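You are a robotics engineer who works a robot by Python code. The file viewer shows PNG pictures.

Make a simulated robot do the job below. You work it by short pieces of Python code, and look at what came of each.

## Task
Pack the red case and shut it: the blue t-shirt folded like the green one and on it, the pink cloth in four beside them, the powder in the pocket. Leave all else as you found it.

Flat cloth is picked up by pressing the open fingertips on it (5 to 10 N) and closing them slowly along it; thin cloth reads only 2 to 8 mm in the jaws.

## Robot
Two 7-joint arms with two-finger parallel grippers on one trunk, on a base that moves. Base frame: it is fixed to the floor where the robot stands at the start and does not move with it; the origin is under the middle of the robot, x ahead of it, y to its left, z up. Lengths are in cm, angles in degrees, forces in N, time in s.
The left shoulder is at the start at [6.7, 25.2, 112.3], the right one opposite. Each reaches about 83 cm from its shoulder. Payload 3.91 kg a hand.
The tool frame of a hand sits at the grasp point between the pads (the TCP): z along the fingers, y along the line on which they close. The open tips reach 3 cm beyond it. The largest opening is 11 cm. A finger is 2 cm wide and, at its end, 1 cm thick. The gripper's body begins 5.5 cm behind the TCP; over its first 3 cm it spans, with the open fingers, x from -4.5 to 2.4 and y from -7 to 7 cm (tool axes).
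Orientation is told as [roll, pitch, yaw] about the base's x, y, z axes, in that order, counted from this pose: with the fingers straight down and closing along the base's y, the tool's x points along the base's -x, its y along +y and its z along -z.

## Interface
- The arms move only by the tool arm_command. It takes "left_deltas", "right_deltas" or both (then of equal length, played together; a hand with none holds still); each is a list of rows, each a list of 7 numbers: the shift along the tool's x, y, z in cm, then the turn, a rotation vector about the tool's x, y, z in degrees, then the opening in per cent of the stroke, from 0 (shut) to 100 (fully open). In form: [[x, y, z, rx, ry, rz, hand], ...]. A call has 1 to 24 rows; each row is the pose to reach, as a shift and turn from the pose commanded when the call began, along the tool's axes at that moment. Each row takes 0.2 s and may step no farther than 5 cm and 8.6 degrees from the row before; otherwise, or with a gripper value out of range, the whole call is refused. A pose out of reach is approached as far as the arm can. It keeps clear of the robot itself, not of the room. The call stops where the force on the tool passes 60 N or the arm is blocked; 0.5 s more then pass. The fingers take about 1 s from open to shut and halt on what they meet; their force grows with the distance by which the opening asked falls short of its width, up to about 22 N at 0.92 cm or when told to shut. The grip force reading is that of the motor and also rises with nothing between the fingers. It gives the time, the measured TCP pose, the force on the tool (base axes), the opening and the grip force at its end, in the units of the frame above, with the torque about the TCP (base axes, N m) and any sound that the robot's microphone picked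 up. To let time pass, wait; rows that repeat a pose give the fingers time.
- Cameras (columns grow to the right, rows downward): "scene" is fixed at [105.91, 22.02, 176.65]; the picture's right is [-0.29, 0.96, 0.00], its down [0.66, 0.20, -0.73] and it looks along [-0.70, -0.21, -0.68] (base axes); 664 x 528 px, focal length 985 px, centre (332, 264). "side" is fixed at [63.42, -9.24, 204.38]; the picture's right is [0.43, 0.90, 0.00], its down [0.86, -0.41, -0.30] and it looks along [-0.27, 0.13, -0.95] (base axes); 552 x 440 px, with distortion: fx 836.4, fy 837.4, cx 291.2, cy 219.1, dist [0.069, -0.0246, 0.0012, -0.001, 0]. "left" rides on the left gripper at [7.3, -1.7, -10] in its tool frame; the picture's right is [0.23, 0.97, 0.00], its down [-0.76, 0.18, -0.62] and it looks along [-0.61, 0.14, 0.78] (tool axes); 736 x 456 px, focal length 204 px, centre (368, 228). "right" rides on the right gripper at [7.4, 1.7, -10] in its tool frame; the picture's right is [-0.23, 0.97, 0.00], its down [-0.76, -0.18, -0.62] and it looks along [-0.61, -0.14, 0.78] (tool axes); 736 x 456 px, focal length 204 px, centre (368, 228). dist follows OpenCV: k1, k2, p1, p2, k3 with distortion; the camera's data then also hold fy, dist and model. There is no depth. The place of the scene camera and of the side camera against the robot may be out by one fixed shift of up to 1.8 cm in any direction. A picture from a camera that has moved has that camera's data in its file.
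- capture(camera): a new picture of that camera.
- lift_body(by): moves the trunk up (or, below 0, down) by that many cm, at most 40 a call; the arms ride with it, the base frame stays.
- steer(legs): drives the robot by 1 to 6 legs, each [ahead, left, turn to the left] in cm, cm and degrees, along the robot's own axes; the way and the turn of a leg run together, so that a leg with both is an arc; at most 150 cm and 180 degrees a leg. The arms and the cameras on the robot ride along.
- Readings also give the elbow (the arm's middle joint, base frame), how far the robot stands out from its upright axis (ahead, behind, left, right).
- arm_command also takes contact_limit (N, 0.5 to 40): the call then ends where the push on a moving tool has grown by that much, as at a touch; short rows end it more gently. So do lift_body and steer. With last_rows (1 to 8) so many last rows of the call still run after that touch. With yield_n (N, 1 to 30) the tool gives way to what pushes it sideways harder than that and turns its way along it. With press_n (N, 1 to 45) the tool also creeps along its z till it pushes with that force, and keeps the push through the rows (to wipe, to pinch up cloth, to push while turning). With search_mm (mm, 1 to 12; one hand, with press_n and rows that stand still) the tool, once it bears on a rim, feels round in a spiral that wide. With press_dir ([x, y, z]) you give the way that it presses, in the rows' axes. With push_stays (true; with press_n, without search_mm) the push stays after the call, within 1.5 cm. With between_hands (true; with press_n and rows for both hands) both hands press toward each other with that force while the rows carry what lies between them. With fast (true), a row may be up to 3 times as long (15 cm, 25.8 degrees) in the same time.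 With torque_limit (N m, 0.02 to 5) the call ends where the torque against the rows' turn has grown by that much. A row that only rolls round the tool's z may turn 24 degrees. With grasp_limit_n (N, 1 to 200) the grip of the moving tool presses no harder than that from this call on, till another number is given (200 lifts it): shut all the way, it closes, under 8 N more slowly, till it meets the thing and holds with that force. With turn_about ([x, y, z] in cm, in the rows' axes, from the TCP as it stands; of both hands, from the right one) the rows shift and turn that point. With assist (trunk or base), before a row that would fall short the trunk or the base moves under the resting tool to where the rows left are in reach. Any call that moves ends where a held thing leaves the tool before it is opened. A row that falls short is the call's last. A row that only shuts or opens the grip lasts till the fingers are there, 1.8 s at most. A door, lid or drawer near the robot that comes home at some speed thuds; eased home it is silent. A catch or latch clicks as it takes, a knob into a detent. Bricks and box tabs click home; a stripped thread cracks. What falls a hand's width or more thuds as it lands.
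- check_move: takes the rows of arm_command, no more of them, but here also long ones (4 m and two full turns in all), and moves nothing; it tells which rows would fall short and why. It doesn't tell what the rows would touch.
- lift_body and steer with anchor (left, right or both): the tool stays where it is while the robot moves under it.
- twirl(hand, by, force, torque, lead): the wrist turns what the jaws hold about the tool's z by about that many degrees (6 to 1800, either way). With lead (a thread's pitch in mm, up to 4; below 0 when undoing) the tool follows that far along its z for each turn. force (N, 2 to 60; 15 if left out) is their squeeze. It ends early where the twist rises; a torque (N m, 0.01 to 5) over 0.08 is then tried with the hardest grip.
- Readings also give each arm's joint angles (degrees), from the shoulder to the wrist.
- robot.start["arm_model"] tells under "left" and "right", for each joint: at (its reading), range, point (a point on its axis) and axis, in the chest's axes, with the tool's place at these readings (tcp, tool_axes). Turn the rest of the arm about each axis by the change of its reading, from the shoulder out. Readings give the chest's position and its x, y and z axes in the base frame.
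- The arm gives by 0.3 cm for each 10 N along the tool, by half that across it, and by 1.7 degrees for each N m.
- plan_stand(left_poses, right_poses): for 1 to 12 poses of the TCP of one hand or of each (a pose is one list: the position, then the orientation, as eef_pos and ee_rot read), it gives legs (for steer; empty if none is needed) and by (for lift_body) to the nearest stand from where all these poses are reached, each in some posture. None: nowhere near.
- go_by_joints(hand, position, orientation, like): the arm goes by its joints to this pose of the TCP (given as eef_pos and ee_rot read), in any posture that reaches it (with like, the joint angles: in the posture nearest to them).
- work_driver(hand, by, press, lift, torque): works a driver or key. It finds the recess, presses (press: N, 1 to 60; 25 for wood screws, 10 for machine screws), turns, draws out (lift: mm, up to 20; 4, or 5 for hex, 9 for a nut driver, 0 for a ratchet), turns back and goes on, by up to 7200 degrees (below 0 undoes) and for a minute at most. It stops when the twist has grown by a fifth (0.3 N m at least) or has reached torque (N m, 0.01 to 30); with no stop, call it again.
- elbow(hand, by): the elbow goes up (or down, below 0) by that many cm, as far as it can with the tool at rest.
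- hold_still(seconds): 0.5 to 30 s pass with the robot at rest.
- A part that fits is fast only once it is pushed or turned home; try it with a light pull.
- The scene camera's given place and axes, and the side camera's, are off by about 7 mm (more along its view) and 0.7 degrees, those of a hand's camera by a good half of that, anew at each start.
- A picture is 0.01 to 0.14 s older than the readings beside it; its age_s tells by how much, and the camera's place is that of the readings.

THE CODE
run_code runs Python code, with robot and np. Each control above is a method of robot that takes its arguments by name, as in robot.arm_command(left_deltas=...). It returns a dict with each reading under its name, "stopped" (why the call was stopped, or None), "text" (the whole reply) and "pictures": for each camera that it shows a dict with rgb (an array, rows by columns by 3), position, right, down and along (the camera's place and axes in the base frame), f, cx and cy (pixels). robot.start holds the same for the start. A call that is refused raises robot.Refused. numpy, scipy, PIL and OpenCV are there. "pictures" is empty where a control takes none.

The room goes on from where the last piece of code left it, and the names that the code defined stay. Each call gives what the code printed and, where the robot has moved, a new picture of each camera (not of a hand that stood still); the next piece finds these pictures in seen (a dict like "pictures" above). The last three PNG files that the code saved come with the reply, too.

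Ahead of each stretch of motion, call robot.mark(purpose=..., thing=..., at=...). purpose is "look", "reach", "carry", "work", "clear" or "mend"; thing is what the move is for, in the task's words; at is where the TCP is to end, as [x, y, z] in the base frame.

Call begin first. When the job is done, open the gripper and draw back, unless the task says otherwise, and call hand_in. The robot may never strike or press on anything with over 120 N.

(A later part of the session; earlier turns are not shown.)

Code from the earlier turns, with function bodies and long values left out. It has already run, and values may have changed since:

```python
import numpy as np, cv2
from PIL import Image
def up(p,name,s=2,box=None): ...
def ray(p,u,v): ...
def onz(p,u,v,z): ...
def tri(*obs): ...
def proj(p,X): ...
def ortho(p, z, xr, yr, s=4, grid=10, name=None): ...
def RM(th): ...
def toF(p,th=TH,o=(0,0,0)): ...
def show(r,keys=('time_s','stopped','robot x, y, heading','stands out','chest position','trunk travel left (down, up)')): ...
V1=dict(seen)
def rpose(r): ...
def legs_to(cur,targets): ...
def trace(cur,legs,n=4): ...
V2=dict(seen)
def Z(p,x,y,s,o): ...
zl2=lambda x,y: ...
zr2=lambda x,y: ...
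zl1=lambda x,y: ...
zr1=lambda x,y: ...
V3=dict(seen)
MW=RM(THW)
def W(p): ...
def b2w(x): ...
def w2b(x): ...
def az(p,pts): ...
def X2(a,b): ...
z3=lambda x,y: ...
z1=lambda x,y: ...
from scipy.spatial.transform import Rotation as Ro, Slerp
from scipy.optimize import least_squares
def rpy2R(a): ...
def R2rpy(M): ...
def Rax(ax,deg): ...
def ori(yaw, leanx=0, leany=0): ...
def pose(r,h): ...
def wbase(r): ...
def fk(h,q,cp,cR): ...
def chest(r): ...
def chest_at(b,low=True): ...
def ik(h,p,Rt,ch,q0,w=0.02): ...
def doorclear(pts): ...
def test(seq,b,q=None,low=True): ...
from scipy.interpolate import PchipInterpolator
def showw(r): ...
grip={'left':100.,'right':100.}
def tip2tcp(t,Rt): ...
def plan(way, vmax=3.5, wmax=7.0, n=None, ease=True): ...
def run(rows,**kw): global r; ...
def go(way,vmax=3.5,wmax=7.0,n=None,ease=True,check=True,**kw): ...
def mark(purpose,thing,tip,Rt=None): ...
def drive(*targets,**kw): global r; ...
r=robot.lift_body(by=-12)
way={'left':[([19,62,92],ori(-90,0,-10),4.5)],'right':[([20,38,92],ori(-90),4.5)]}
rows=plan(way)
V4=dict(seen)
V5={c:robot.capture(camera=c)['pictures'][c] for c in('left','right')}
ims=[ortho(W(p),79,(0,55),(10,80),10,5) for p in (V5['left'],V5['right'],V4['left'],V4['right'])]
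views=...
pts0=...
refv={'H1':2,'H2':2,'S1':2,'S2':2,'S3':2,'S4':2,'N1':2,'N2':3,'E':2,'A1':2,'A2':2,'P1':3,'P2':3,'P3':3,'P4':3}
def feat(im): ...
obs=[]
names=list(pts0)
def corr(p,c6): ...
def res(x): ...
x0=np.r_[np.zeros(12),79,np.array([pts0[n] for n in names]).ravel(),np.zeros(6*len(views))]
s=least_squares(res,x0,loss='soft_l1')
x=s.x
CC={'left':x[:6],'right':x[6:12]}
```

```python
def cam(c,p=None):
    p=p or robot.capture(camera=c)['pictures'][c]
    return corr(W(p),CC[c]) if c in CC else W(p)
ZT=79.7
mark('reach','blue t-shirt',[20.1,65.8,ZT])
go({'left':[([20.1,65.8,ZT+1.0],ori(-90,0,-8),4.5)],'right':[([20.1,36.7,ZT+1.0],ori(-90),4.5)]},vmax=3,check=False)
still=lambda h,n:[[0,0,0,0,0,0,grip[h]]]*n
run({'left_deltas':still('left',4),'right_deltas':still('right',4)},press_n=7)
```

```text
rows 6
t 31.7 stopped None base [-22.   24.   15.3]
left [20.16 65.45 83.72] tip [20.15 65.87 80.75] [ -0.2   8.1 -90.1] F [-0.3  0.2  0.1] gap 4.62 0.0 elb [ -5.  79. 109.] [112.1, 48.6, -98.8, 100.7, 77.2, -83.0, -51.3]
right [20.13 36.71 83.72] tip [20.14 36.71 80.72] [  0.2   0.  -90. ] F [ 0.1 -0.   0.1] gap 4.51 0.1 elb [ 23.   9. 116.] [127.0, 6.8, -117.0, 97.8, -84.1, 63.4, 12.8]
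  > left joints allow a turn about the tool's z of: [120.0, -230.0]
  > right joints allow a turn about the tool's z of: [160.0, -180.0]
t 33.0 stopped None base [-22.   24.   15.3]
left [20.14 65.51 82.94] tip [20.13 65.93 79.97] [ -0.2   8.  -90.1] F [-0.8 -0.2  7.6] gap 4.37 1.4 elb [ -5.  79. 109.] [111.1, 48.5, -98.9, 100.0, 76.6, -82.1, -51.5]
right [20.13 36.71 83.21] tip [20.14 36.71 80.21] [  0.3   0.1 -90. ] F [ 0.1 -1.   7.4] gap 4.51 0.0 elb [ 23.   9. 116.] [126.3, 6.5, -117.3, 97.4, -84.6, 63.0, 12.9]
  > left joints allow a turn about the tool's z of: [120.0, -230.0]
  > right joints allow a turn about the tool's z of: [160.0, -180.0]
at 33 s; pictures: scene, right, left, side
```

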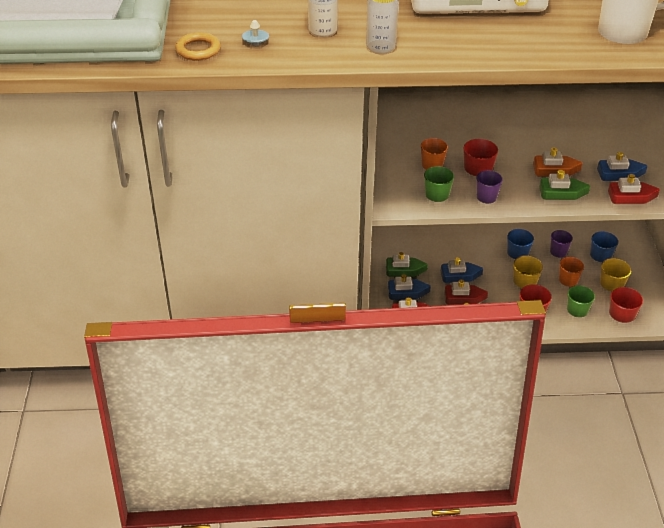

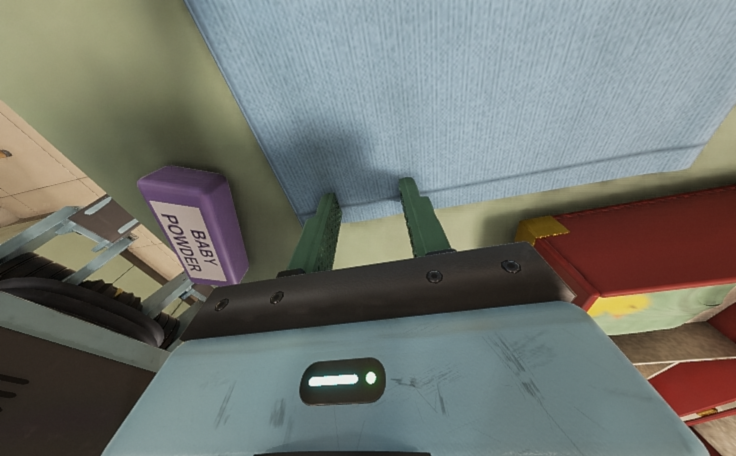

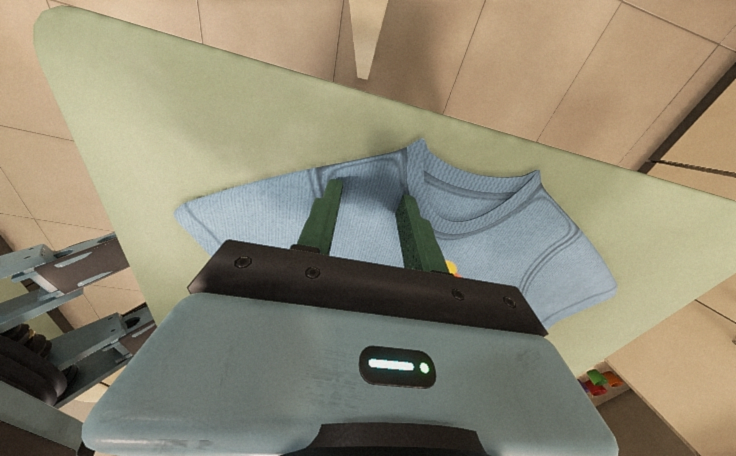

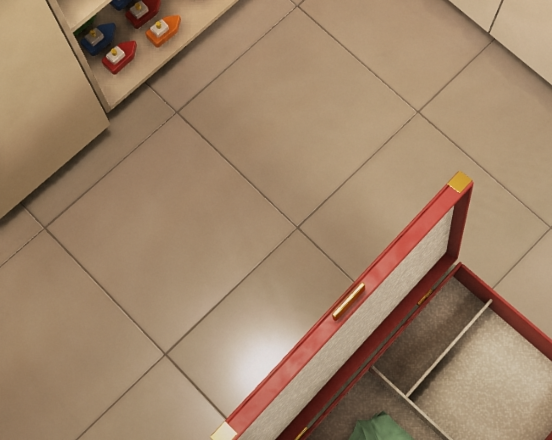

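```python
def pinch(hands,n=9,f=7,pre=0):
    rows={h+'_deltas':still(h,pre)+[[0,0,0,0,0,0,float(g)] for g in np.linspace(grip[h],0,n+1)[1:]]+[[0,0,0,0,0,0,0]] for h in hands}
    return run(rows,press_n=f)
mark('work','blue t-shirt',[20.1,65.8,ZT])
pinch(['left','right'])
```

```text
t 41.6 stopped None base [-22.   24.   15.3]
left [20.15 65.53 82.94] tip [20.14 65.94 79.97] [ -0.1   7.9 -89.9] F [-0.8  0.6  6.8] gap 0.49 3.8 elb [ -5.  79. 109.] [110.9, 48.5, -98.7, 100.1, 76.6, -82.2, -51.4]
right [20.17 36.74 83.22] tip [20.18 36.75 80.22] [  0.2   0.1 -89.9] F [0.2 0.5 6.7] gap 0.66 3.0 elb [ 23.   9. 116.] [126.2, 6.7, -117.1, 97.2, -84.6, 63.2, 12.6]
  > left joints allow a turn about the tool's z of: [120.0, -230.0]
  > right joints allow a turn about the tool's z of: [160.0, -180.0]
at 42 s; pictures: scene, right, left, side
```

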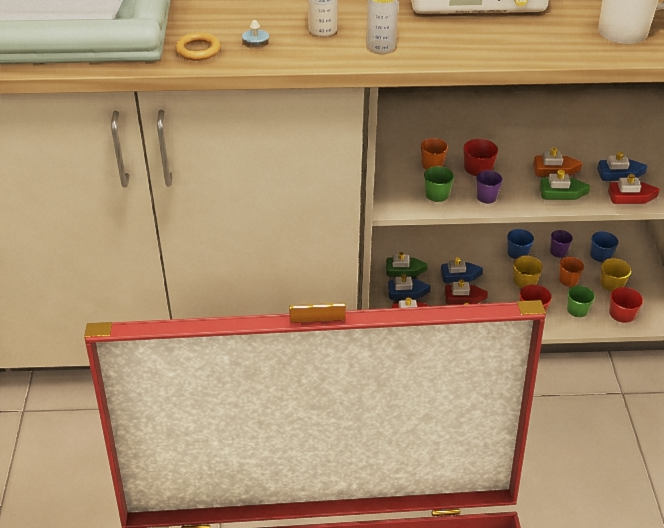

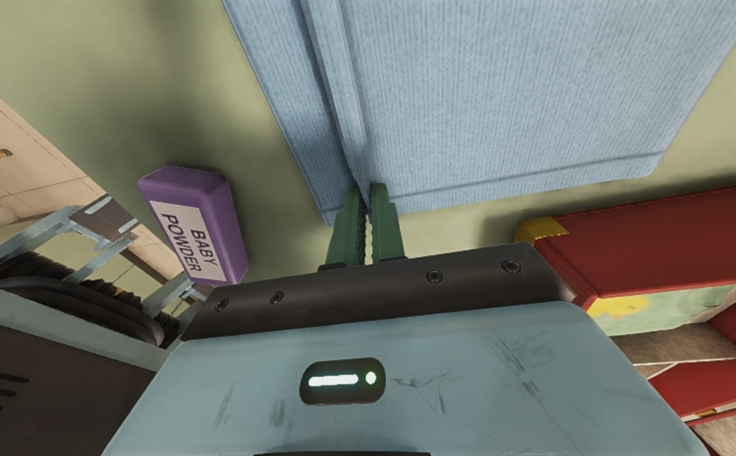

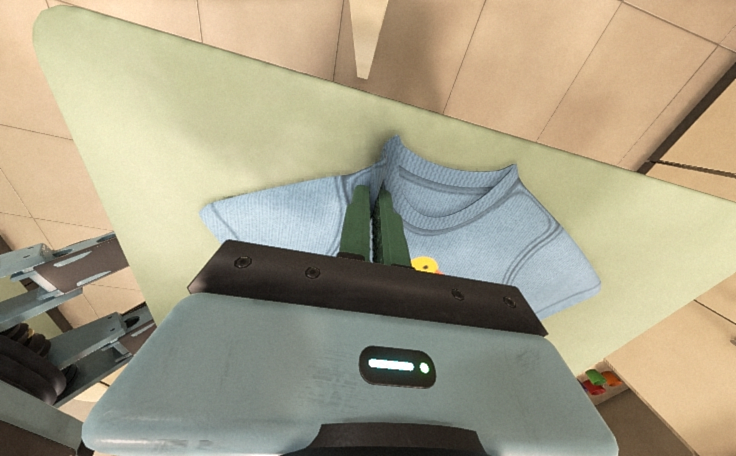

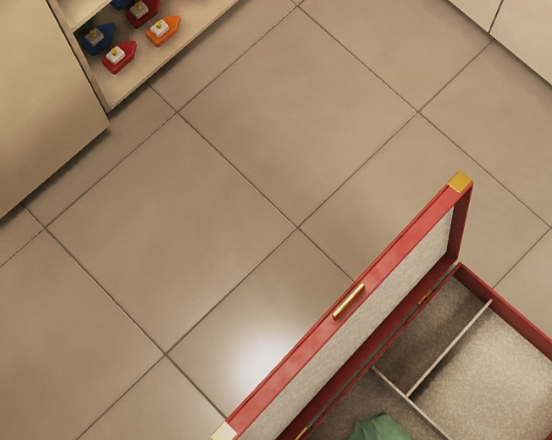

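```python
mark('work','blue t-shirt',[22,64,93])
go({'left':[([20.3,65.9,84],ori(-90,0,-8),0),([22,65.4,93],ori(-90,0,-8),0)],'right':[([20.3,36.7,84],ori(-90),0),([22,36.2,93],ori(-90),0)]},vmax=2.2,check=False)
```

```text
rows 9
t 43.9 stopped None base [-22.   24.   15.3]
left [21.93 65.05 95.63] tip [21.92 65.47 92.66] [ -0.2   7.9 -89.9] F [-0.3 -0.2 -0.3] gap 0.48 2.8 elb [ -4.  78. 114.] [122.4, 47.2, -92.4, 99.2, 86.9, -95.2, -53.7]
right [22.04 36.24 95.72] tip [22.05 36.22 92.72] [  0.1  -0.3 -89.9] F [0.1 0.3 0. ] gap 0.39 21.6 elb [ 22.   6. 122.] [137.3, 11.1, -108.4, 97.7, -72.5, 74.1, 6.3]
  > left joints allow a turn about the tool's z of: [110.0, -220.0]
  > right joints allow a turn about the tool's z of: [190.0, -180.0]
at 44 s; pictures: scene, right, left, side
```

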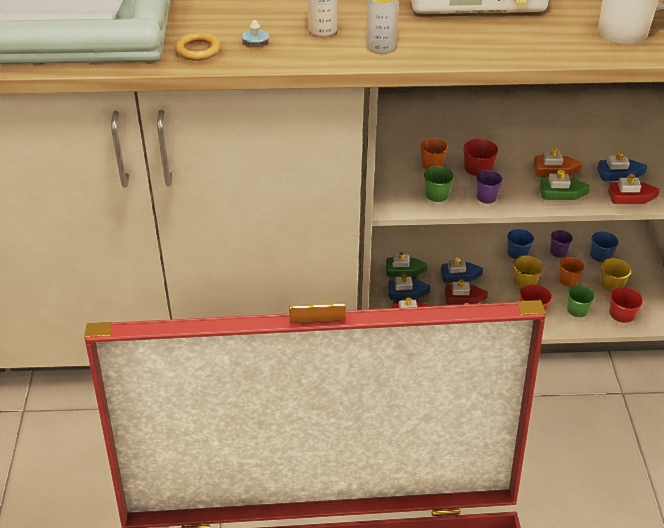

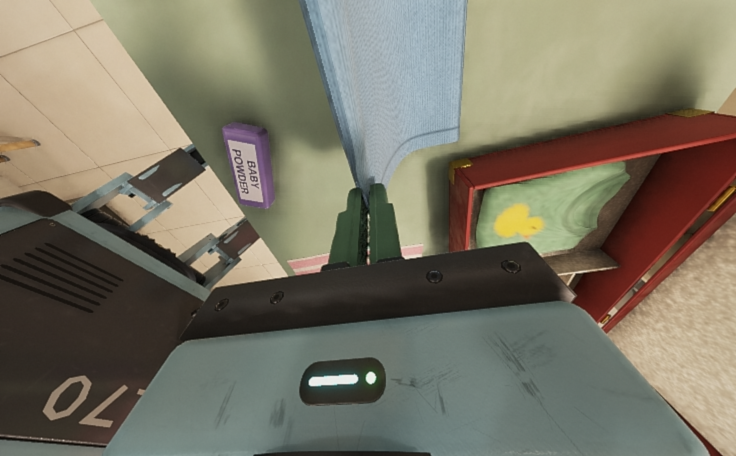

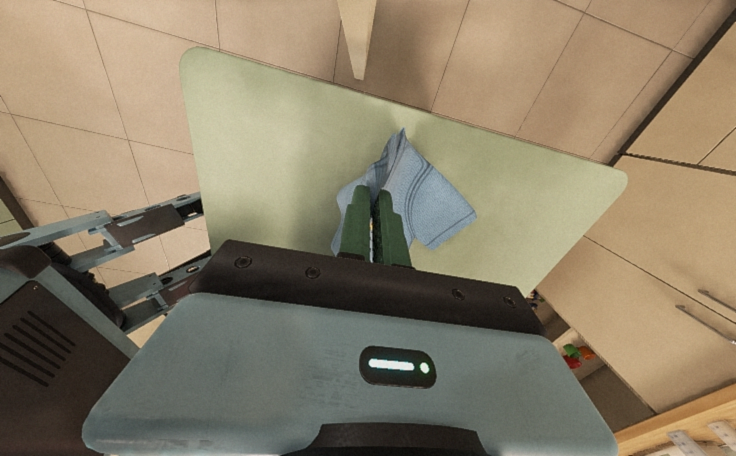

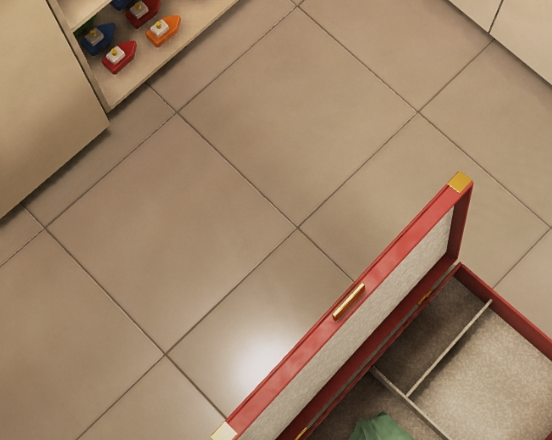

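```python
c=robot.capture(camera='left');print(c['left_finger_gap'],c['left_grasp_force'],c['right_finger_gap'],c['right_grasp_force'],c['time_s'])
up(seen['left'],'a.png',6,(290,110,500,280));up(seen['right'],'b.png',4,(260,0,520,280))
```

```text
Traceback (most recent call last):
  File "code21", line 2, in <module>
    c=robot.capture(camera='left');print(c['left_finger_gap'],c['left_grasp_force'],c['right_finger_gap'],c['right_grasp_force'],c['time_s'])
                                         ~^^^^^^^^^^^^^^^^^^^
KeyError: 'left_finger_gap'
at 45 s; pictures: none, as the robot has not moved
```

```python
print(c.keys(),c['text'])
up(seen['left'],'a.png',6,(290,110,500,280));up(seen['right'],'b.png',4,(260,0,520,280))
```

```text
dict_keys(['stopped', 'text', 'taken', 'pictures']) taken
at 45 s; pictures: a.png, b.png
```

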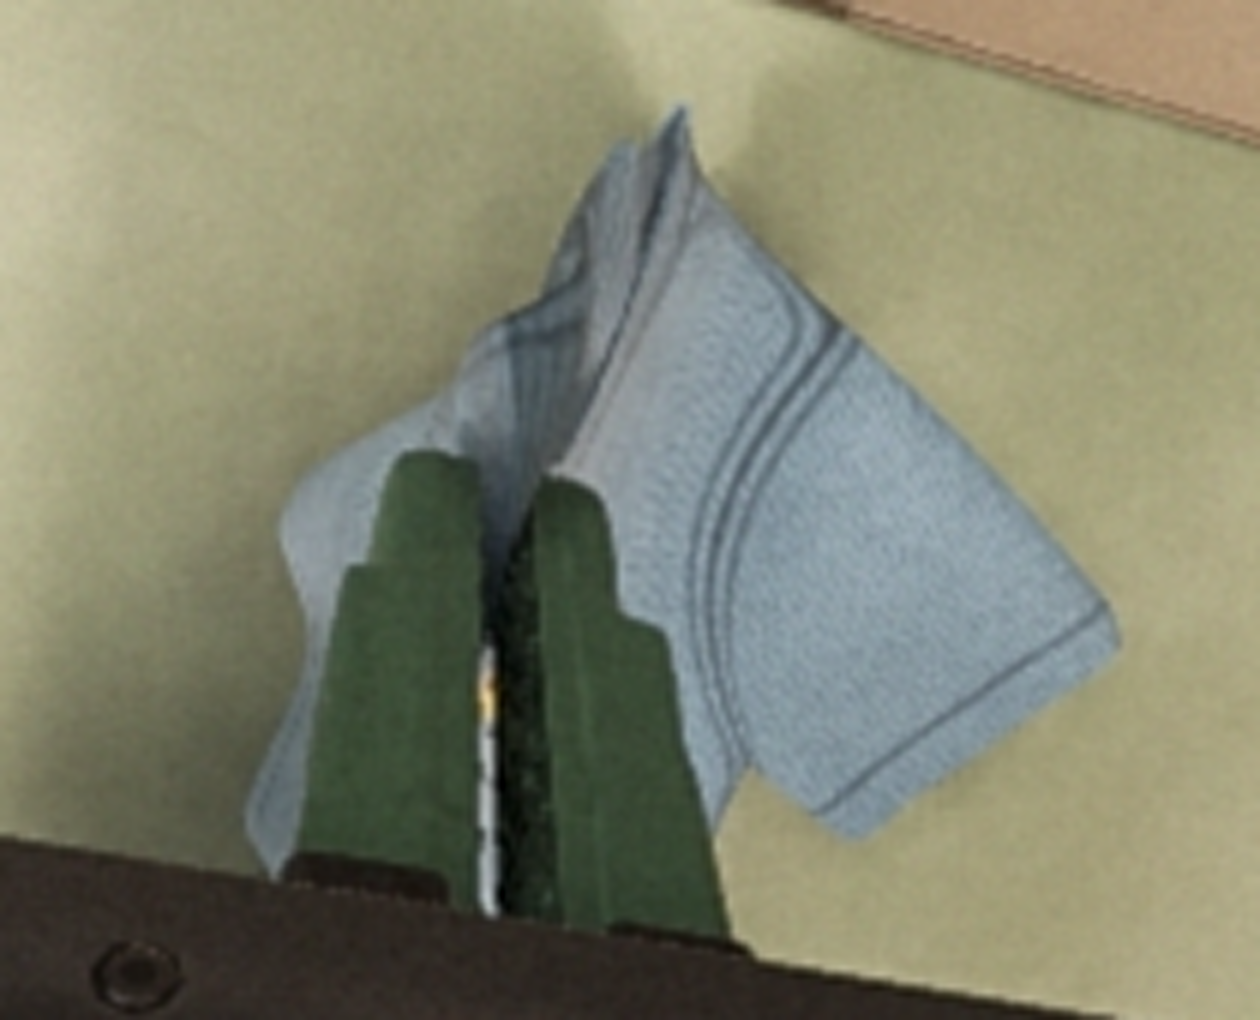

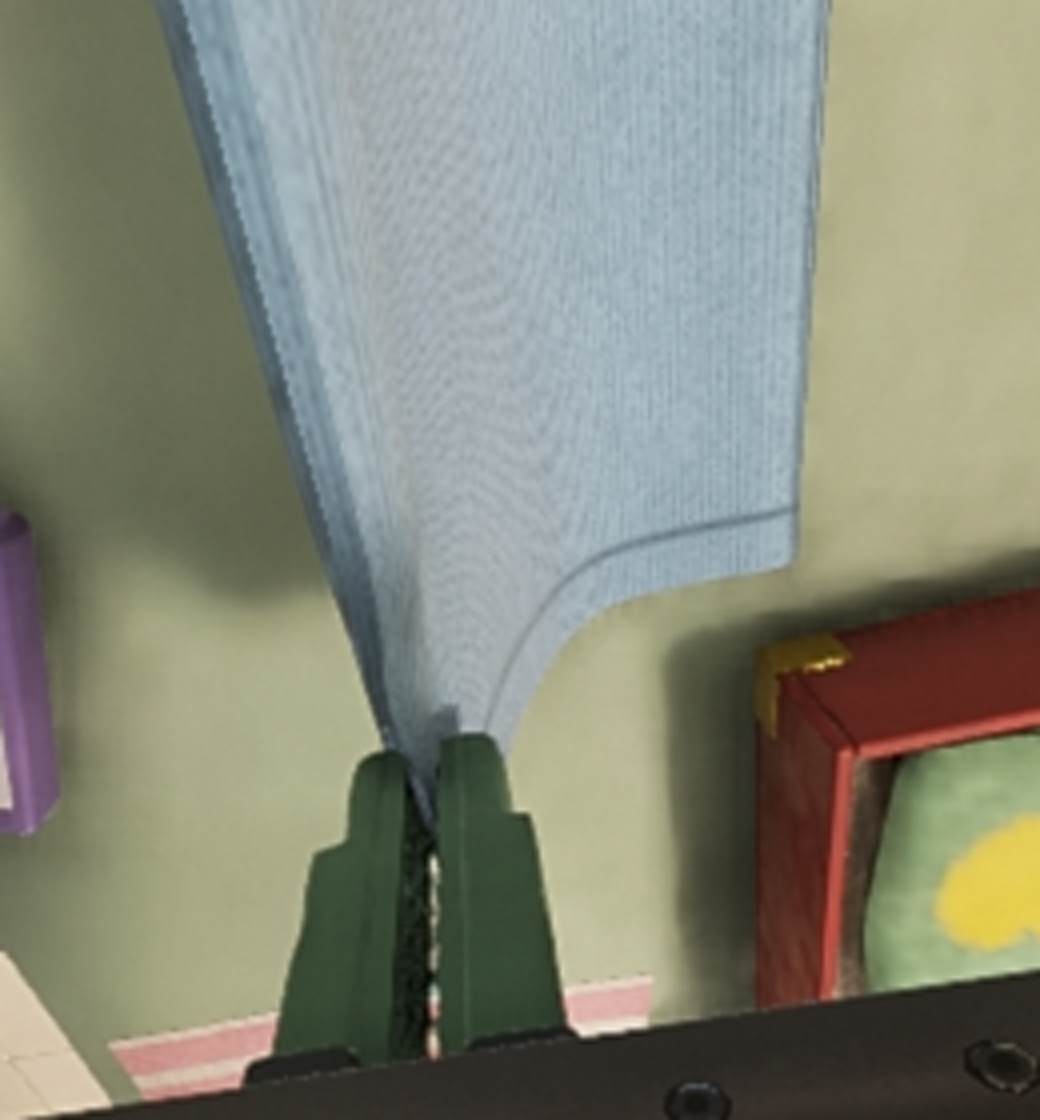

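```python
mark('work','blue t-shirt',[10,54,109])
go({'left':[([21,63,103],ori(-90,0,-6),0),([16,58,108.5],ori(-90,0,-6),0),([10,54.1,109],ori(-90,0,-6),0)],
    'right':[([21,33.8,103],ori(-90),0),([16,28.8,108.5],ori(-90),0),([10,24.8,109],ori(-90),0)]},vmax=2.0)
```

```text
rows 16
check: every row is in reach
t 48.2 stopped None base [-22.   24.   15.3]
left [  9.92  53.73 111.91] tip [  9.93  54.05 108.93] [  0.1   6.1 -90.1] F [-0.2 -0.9 -0.5] gap 0.48 2.6 elb [ -7.  77. 125.] [147.5, 45.7, -88.9, 120.1, 116.1, -103.7, -29.3]
right [  9.9   24.74 111.97] tip [  9.9   24.75 108.97] [  0.    0.1 -90.4] F [0.1 0.9 0. ] gap 0.39 22.2 elb [ 19.  -5. 129.] [151.5, 29.0, -86.0, 124.3, -54.5, 89.7, 22.1]
  > left joints allow a turn about the tool's z of: [140.0, -210.0]
  > right joints allow a turn about the tool's z of: [90.0, -210.0]
at 48 s; pictures: scene, right, left, side
```

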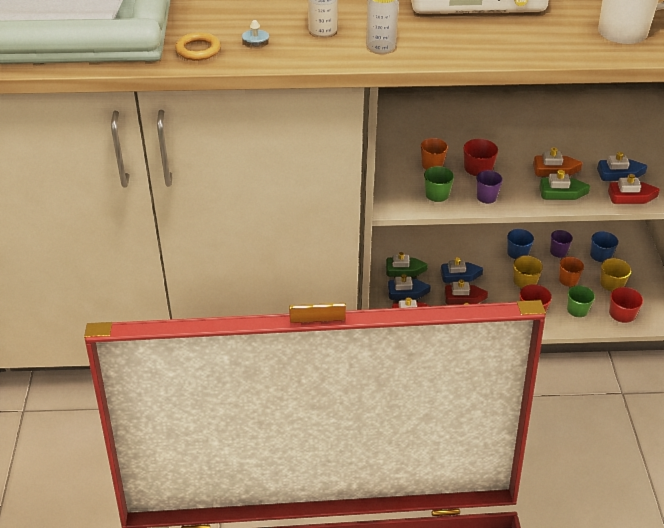

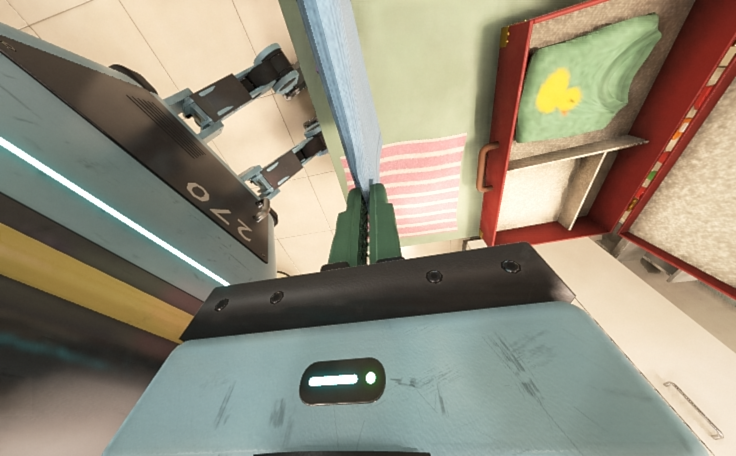

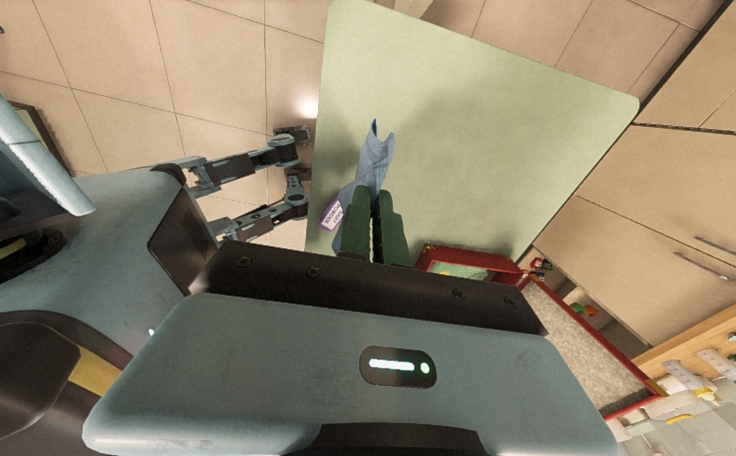

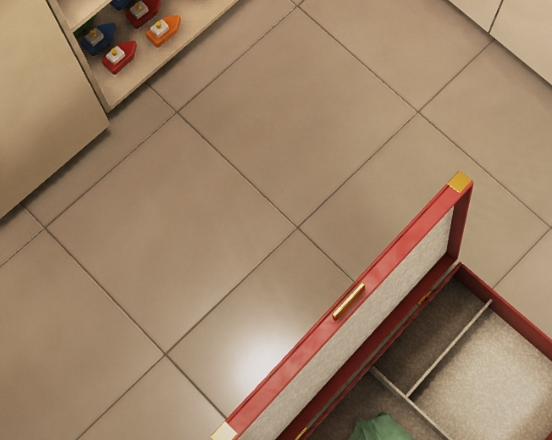

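```python
def both(path,yl,yr,ll=-6):
    return {'left':[([x,yl,z],ori(-90,t,ll),g) for x,z,t,g in path],'right':[([x,yr,z],ori(-90,t),g) for x,z,t,g in path]}
mark('work','blue t-shirt',[30,54,90.5])
go(both([(13,105.5,0,0),(21.5,98,0,0),(30,90.5,0,0)],54.1,24.8),vmax=1.6,check=False)
a=ortho(cam('left',seen['left']),80,(0,45),(15,70),12,5);b=ortho(cam('right',seen['right']),80,(0,45),(15,70),12,5)
Image.fromarray(np.hstack([a,b])).save('a.png')
```

```text
rows 20
t 52.8 stopped None base [-22.   24.   15.3]
left [30.03 53.76 93.46] tip [30.04 54.09 90.48] [  0.1   6.3 -90.2] F [-0.2 -0.  -0.2] gap 0.48 3.1 elb [  5.  69. 116.] [124.8, 24.7, -100.8, 81.6, 92.5, -87.2, -49.3]
right [30.   24.89 93.4 ] tip [30.   24.87 90.4 ] [  0.   -0.3 -89.8] F [0.2 0.3 0.3] gap 0.39 22.6 elb [ 23.  -5. 117.] [128.4, 31.2, -103.7, 100.6, -82.6, 80.6, -7.0]
  > left joints allow a turn about the tool's z of: [120.0, -220.0]
  > right joints allow a turn about the tool's z of: [180.0, -160.0]
at 53 s; pictures: scene, right, left, side, a.png
```

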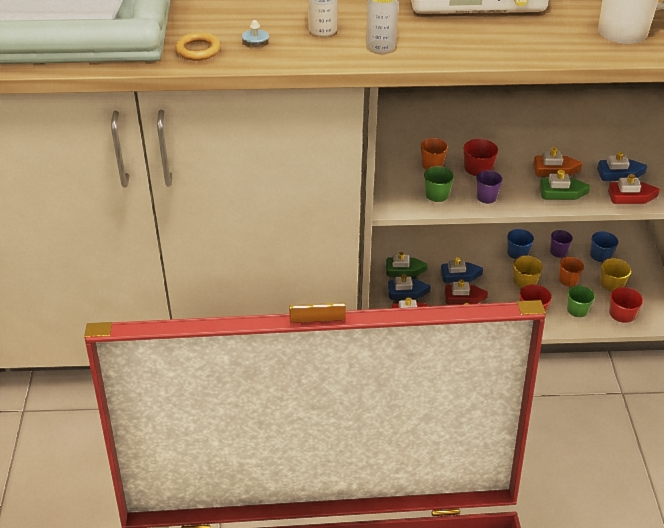

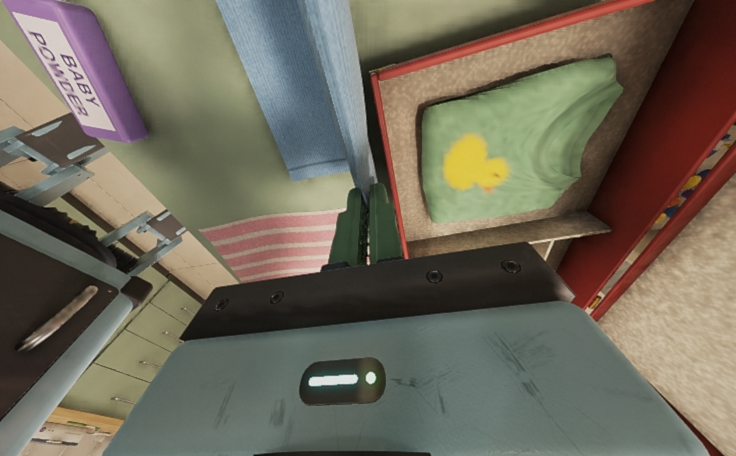

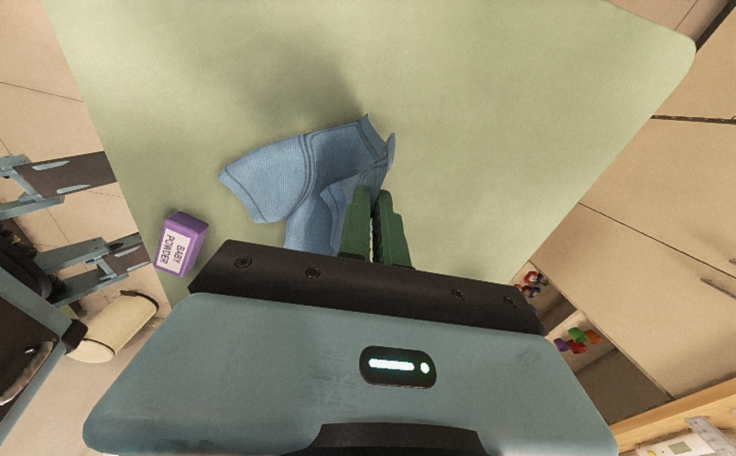

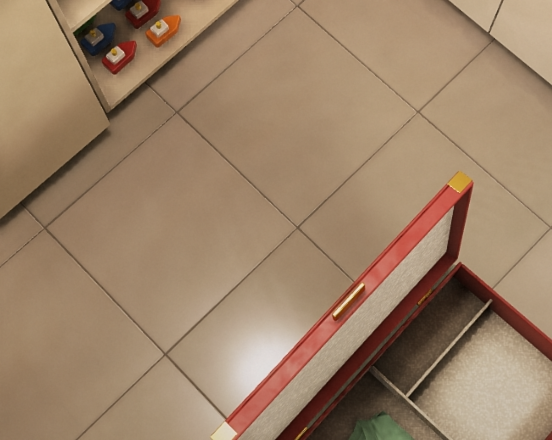

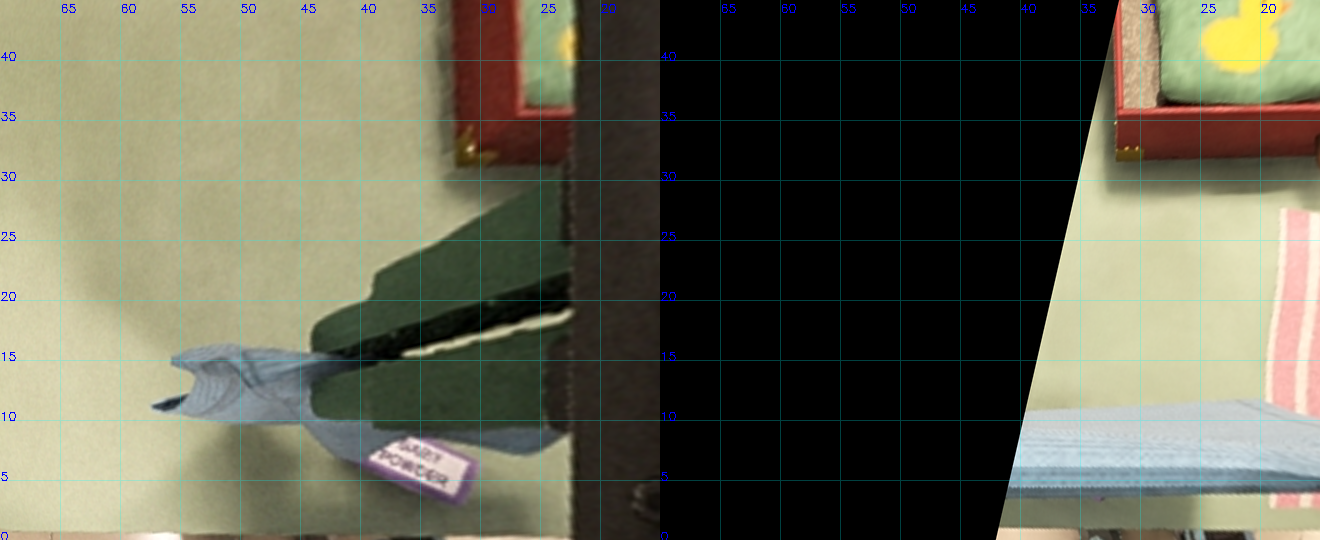

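```python
V6=dict(seen)
def look(z=80,xr=(0,45),yr=(15,70),s=12,name='a.png',cams=('left','right'),src=None,grid=5):
    ims=[ortho(cam(c,src[c] if src else None),z,xr,yr,s,grid) for c in cams]
    Image.fromarray(np.hstack(ims)).save(name)
look(src=V6)
ims=[ortho(cam(c,p),81.5,(28,62),(5,38),14,5) for c,p in(('right',V6['right']),('right',V4['right']),('right',V2['right']))]
Image.fromarray(np.hstack(ims)).save('b.png')
up(V6['left'],'c.png',6,(200,90,440,280))
```

```text
at 53 s; pictures: a.png, b.png, c.png
```

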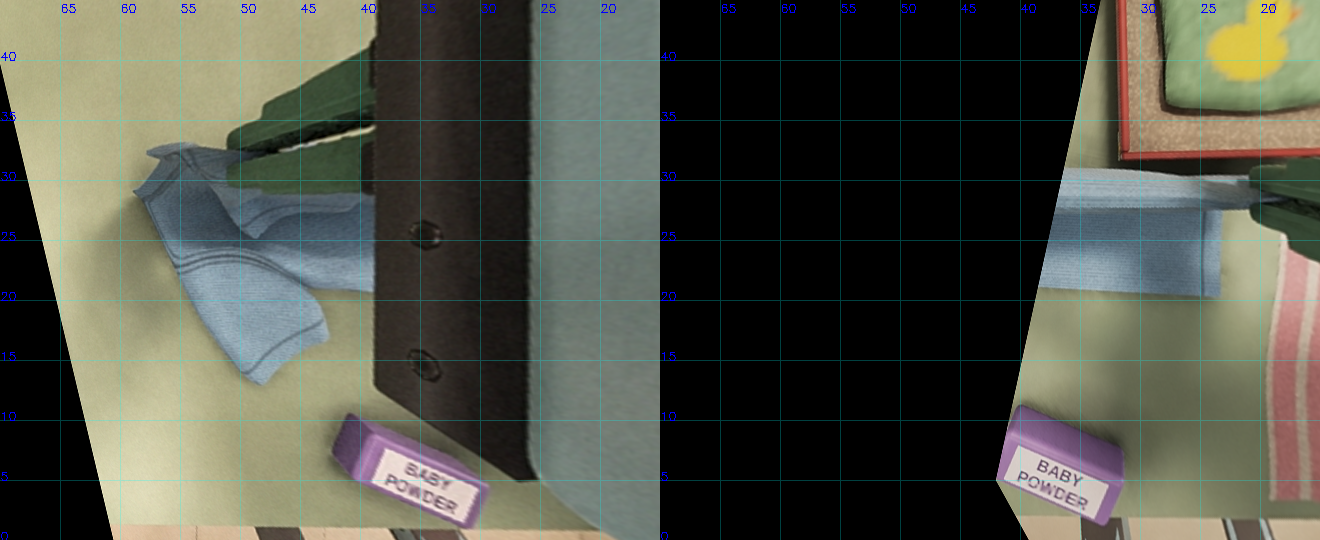

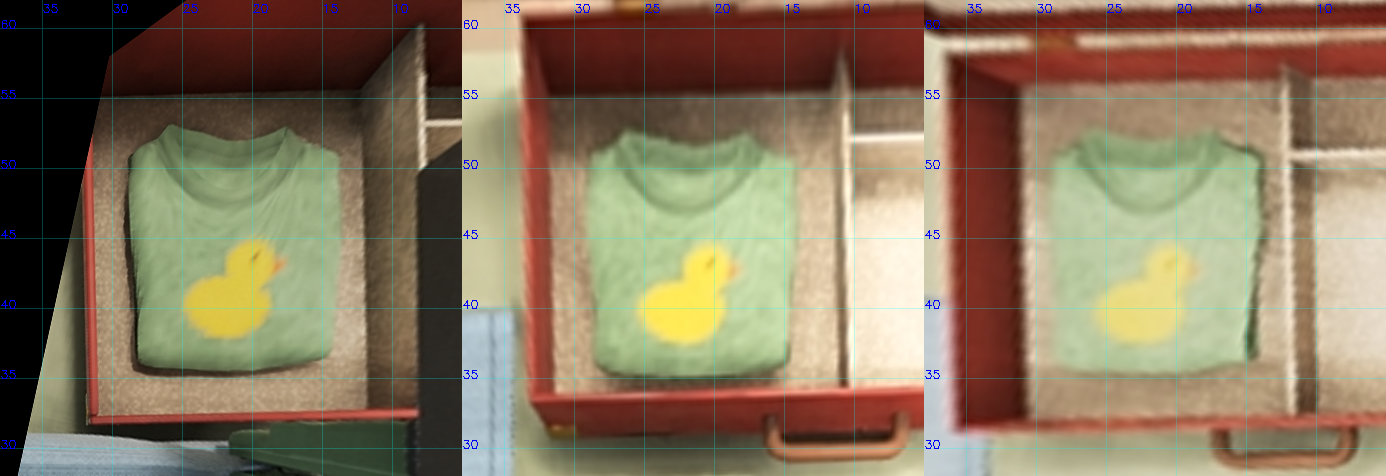

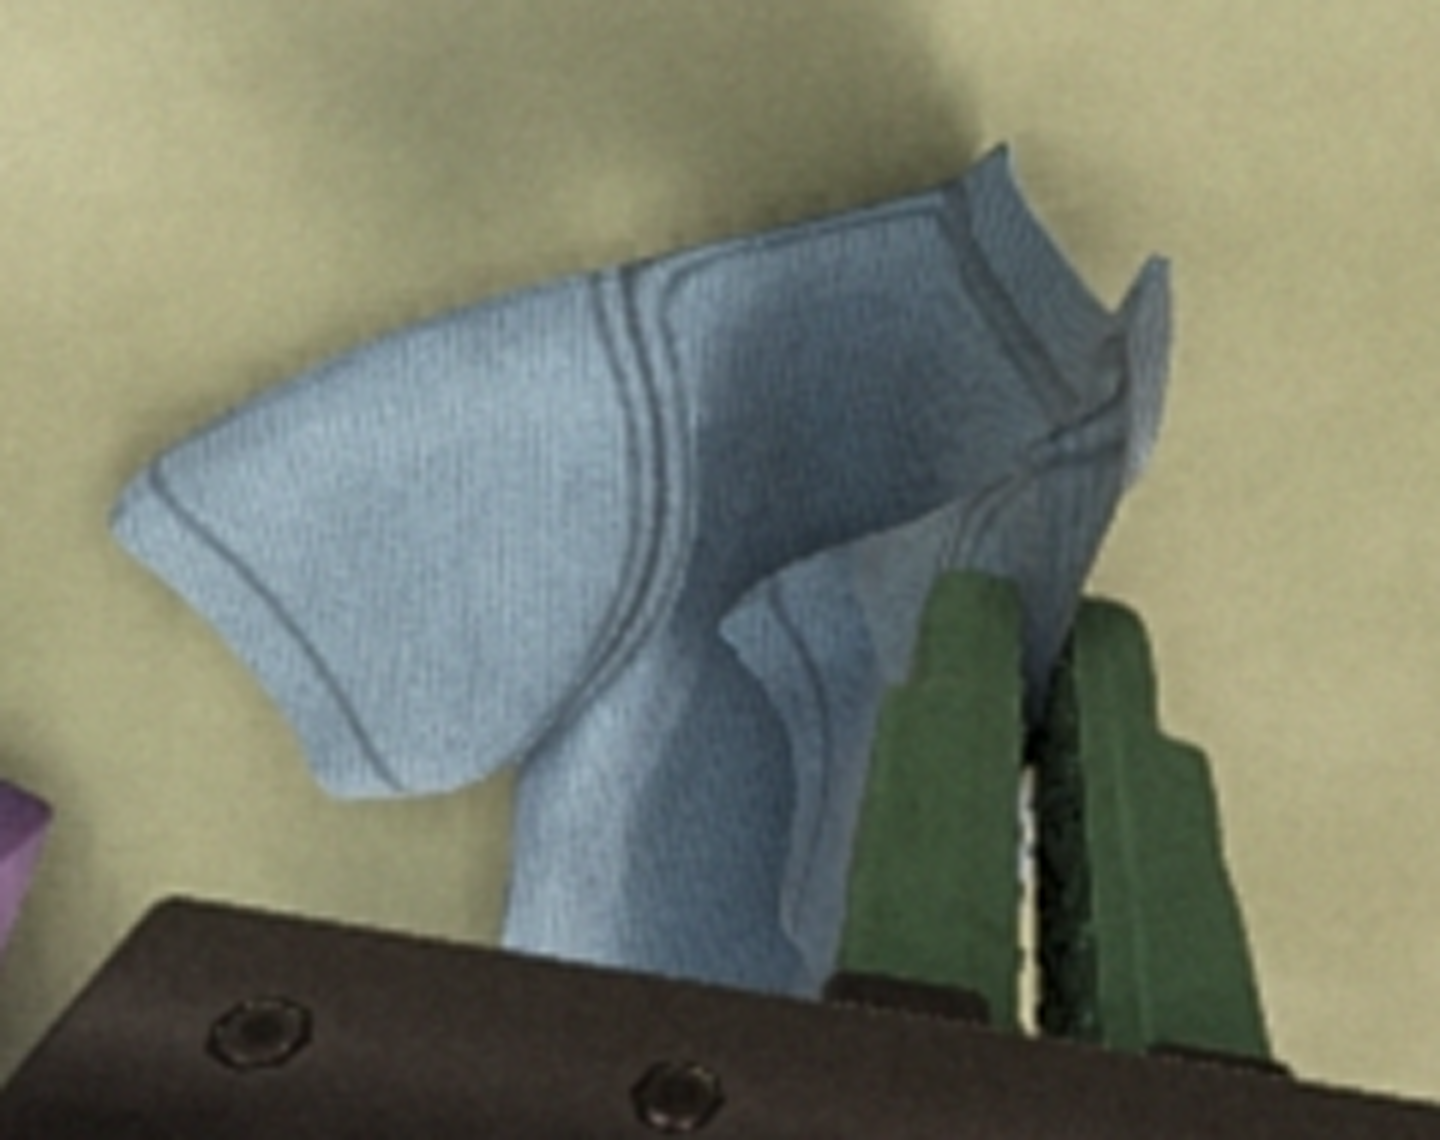

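```python
mark('work','blue t-shirt',[14.6,54,81.5])
go(both([(26,90.7,-4,0),(21,89.3,-12,0),(16.8,85.5,-22,0),(14.6,81.6,-30,0)],54.1,24.8),vmax=1.4)
look()
```

```text
rows 16
check: every row is in reach
t 56.4 stopped None base [-22.   24.   15.3]
left [13.04 53.76 84.24] tip [14.54 54.07 81.66] [ 30.2   5.  -86.8] F [-0.4 -0.6  0. ] gap 0.48 2.8 elb [ -7.  79. 110.] [114.0, 51.0, -112.9, 138.1, 36.9, -75.5, -4.8]
right [13.07 24.87 84.26] tip [14.56 24.88 81.65] [ 29.7   0.1 -89.8] F [0.2 0.6 0.2] gap 0.39 22.2 elb [ 24.   5. 114.] [122.4, 13.0, -120.1, 137.4, -127.1, 91.5, 55.6]
  > left joints allow a turn about the tool's z of: [190.0, -270.0]
  > right joints allow a turn about the tool's z of: [140.0, -140.0]
at 56 s; pictures: scene, right, left, side, a.png
```

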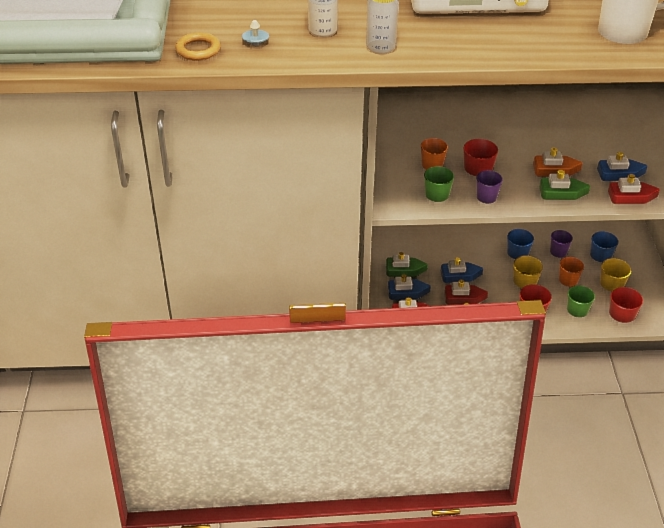

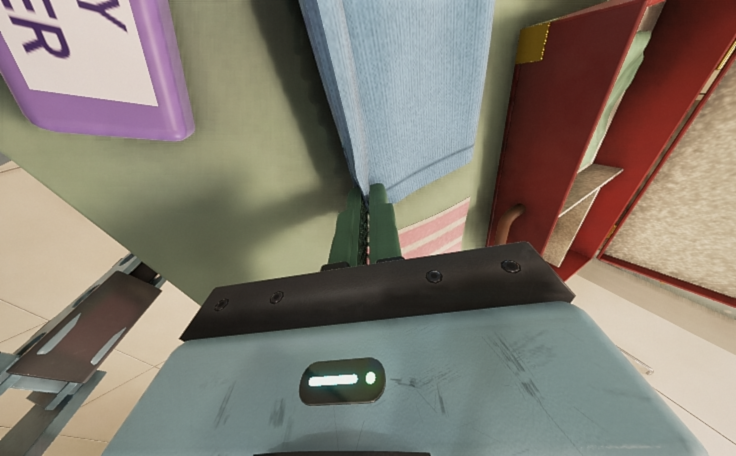

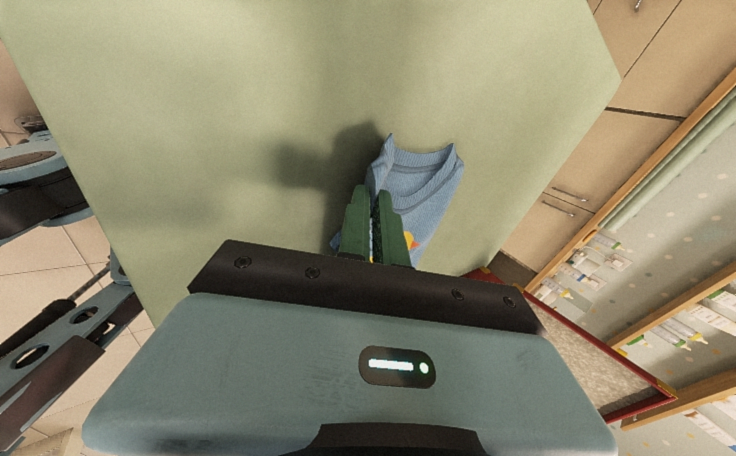

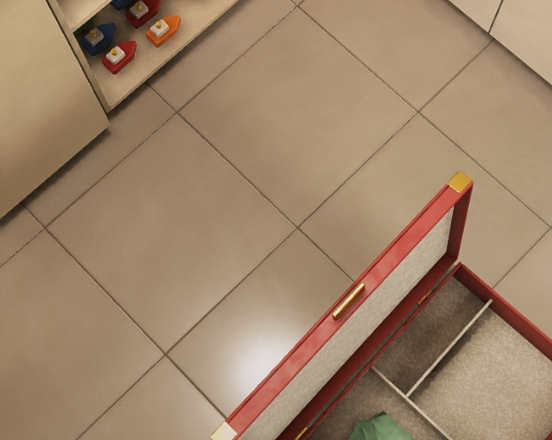

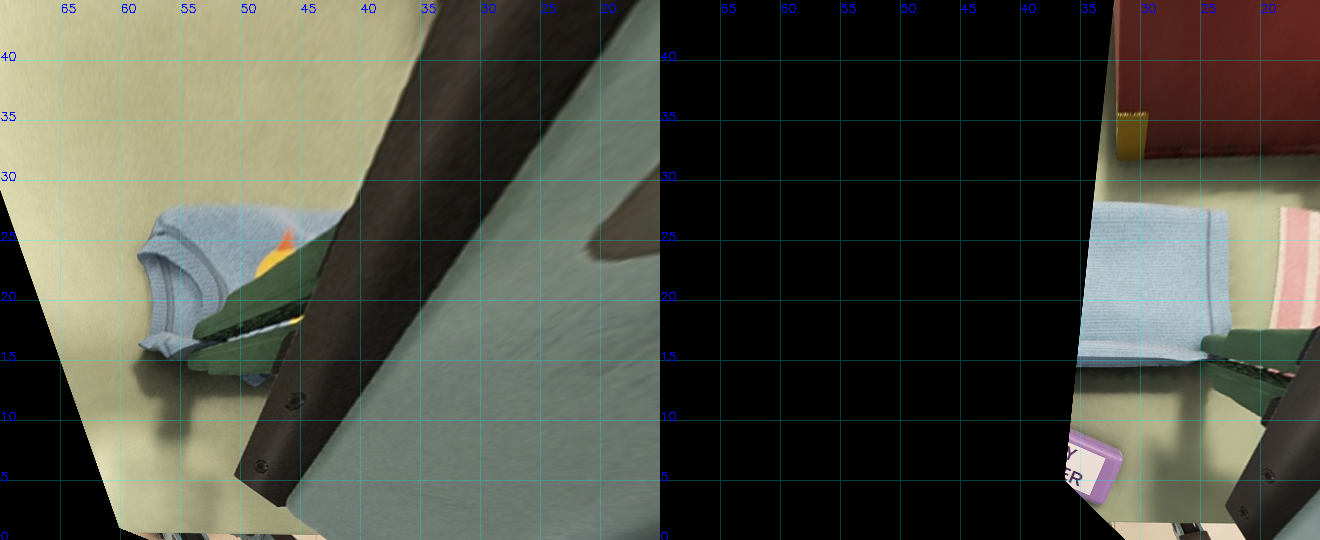

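```python
mark('clear','blue t-shirt',[11.5,54,86])
go(both([(14.1,81.2,-30,0)],54.1,24.8),n=2,check=False)
go(both([(14.0,81.3,-30,2.0)],54.1,24.8),n=1,check=False)
mark('reach','blue t-shirt',[13,45,93])
way={'left':[([11.8,54.1,84.8],ori(-90,-28,-6),2.4),([11.5,51,91],ori(-65,-18,-3),3.5),([12.5,44,94],ori(0,-9),4.5)],
     'right':[([11.8,24.8,84.8],ori(-90,-28),2.4),([16,26,92],ori(-65,-12),3.5),([27,37,94],ori(0,13),4.5)]}
rows=plan(way,vmax=3);print(len(rows['left_deltas']));ck=robot.check_move(**rows)['text'];print(ck)
if 'every row is in reach' in ck: run(rows);look()
```

```text
rows 2
t 57.1 stopped None base [-22.   24.   15.3]
left [12.7  53.77 83.78] tip [14.19 54.08 81.2 ] [ 30.2   5.  -86.9] F [-0.2 -0.8 -0.2] gap 0.48 3.2 elb [ -7.  80. 109.] [113.2, 51.1, -113.3, 138.3, 35.7, -75.6, -4.4]
right [12.66 24.84 83.88] tip [14.16 24.84 81.29] [ 30.2   0.1 -90.2] F [0.3 0.8 0.4] gap 0.39 21.9 elb [ 24.   6. 113.] [121.5, 12.1, -120.5, 137.4, -127.8, 92.6, 57.1]
  > left joints allow a turn about the tool's z of: [190.0, -270.0]
  > right joints allow a turn about the tool's z of: [130.0, -130.0]
rows 1
t 57.8 stopped None base [-22.   24.   15.3]
left [12.49 53.74 83.87] tip [13.98 54.07 81.29] [ 30.2   5.5 -86.8] F [-0.1  0.   0.2] gap 1.97 0.1 elb [ -7.  79. 109.] [113.2, 51.0, -113.4, 138.8, 35.6, -76.4, -4.2]
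right [12.44 24.74 83.84] tip [13.94 24.74 81.24] [ 30.1   0.2 -90.2] F [ 0.3 -0.   0.5] gap 1.99 0.0 elb [ 24.   6. 113.] [121.3, 12.0, -120.6, 137.8, -127.8, 92.9, 57.6]
  > left joints allow a turn about the tool's z of: [190.0, -270.0]
  > right joints allow a turn about the tool's z of: [130.0, -130.0]
18
left hand would fall short: row 3 (row 3: joint 4 at its end (1 is at the shoulder); short by 1.1 cm and 2.0 degrees; another posture of the arm reaches the last pose; with assist the robot looks for a place from which the rows are in reach)
at 58 s; pictures: scene, right, left, side
```

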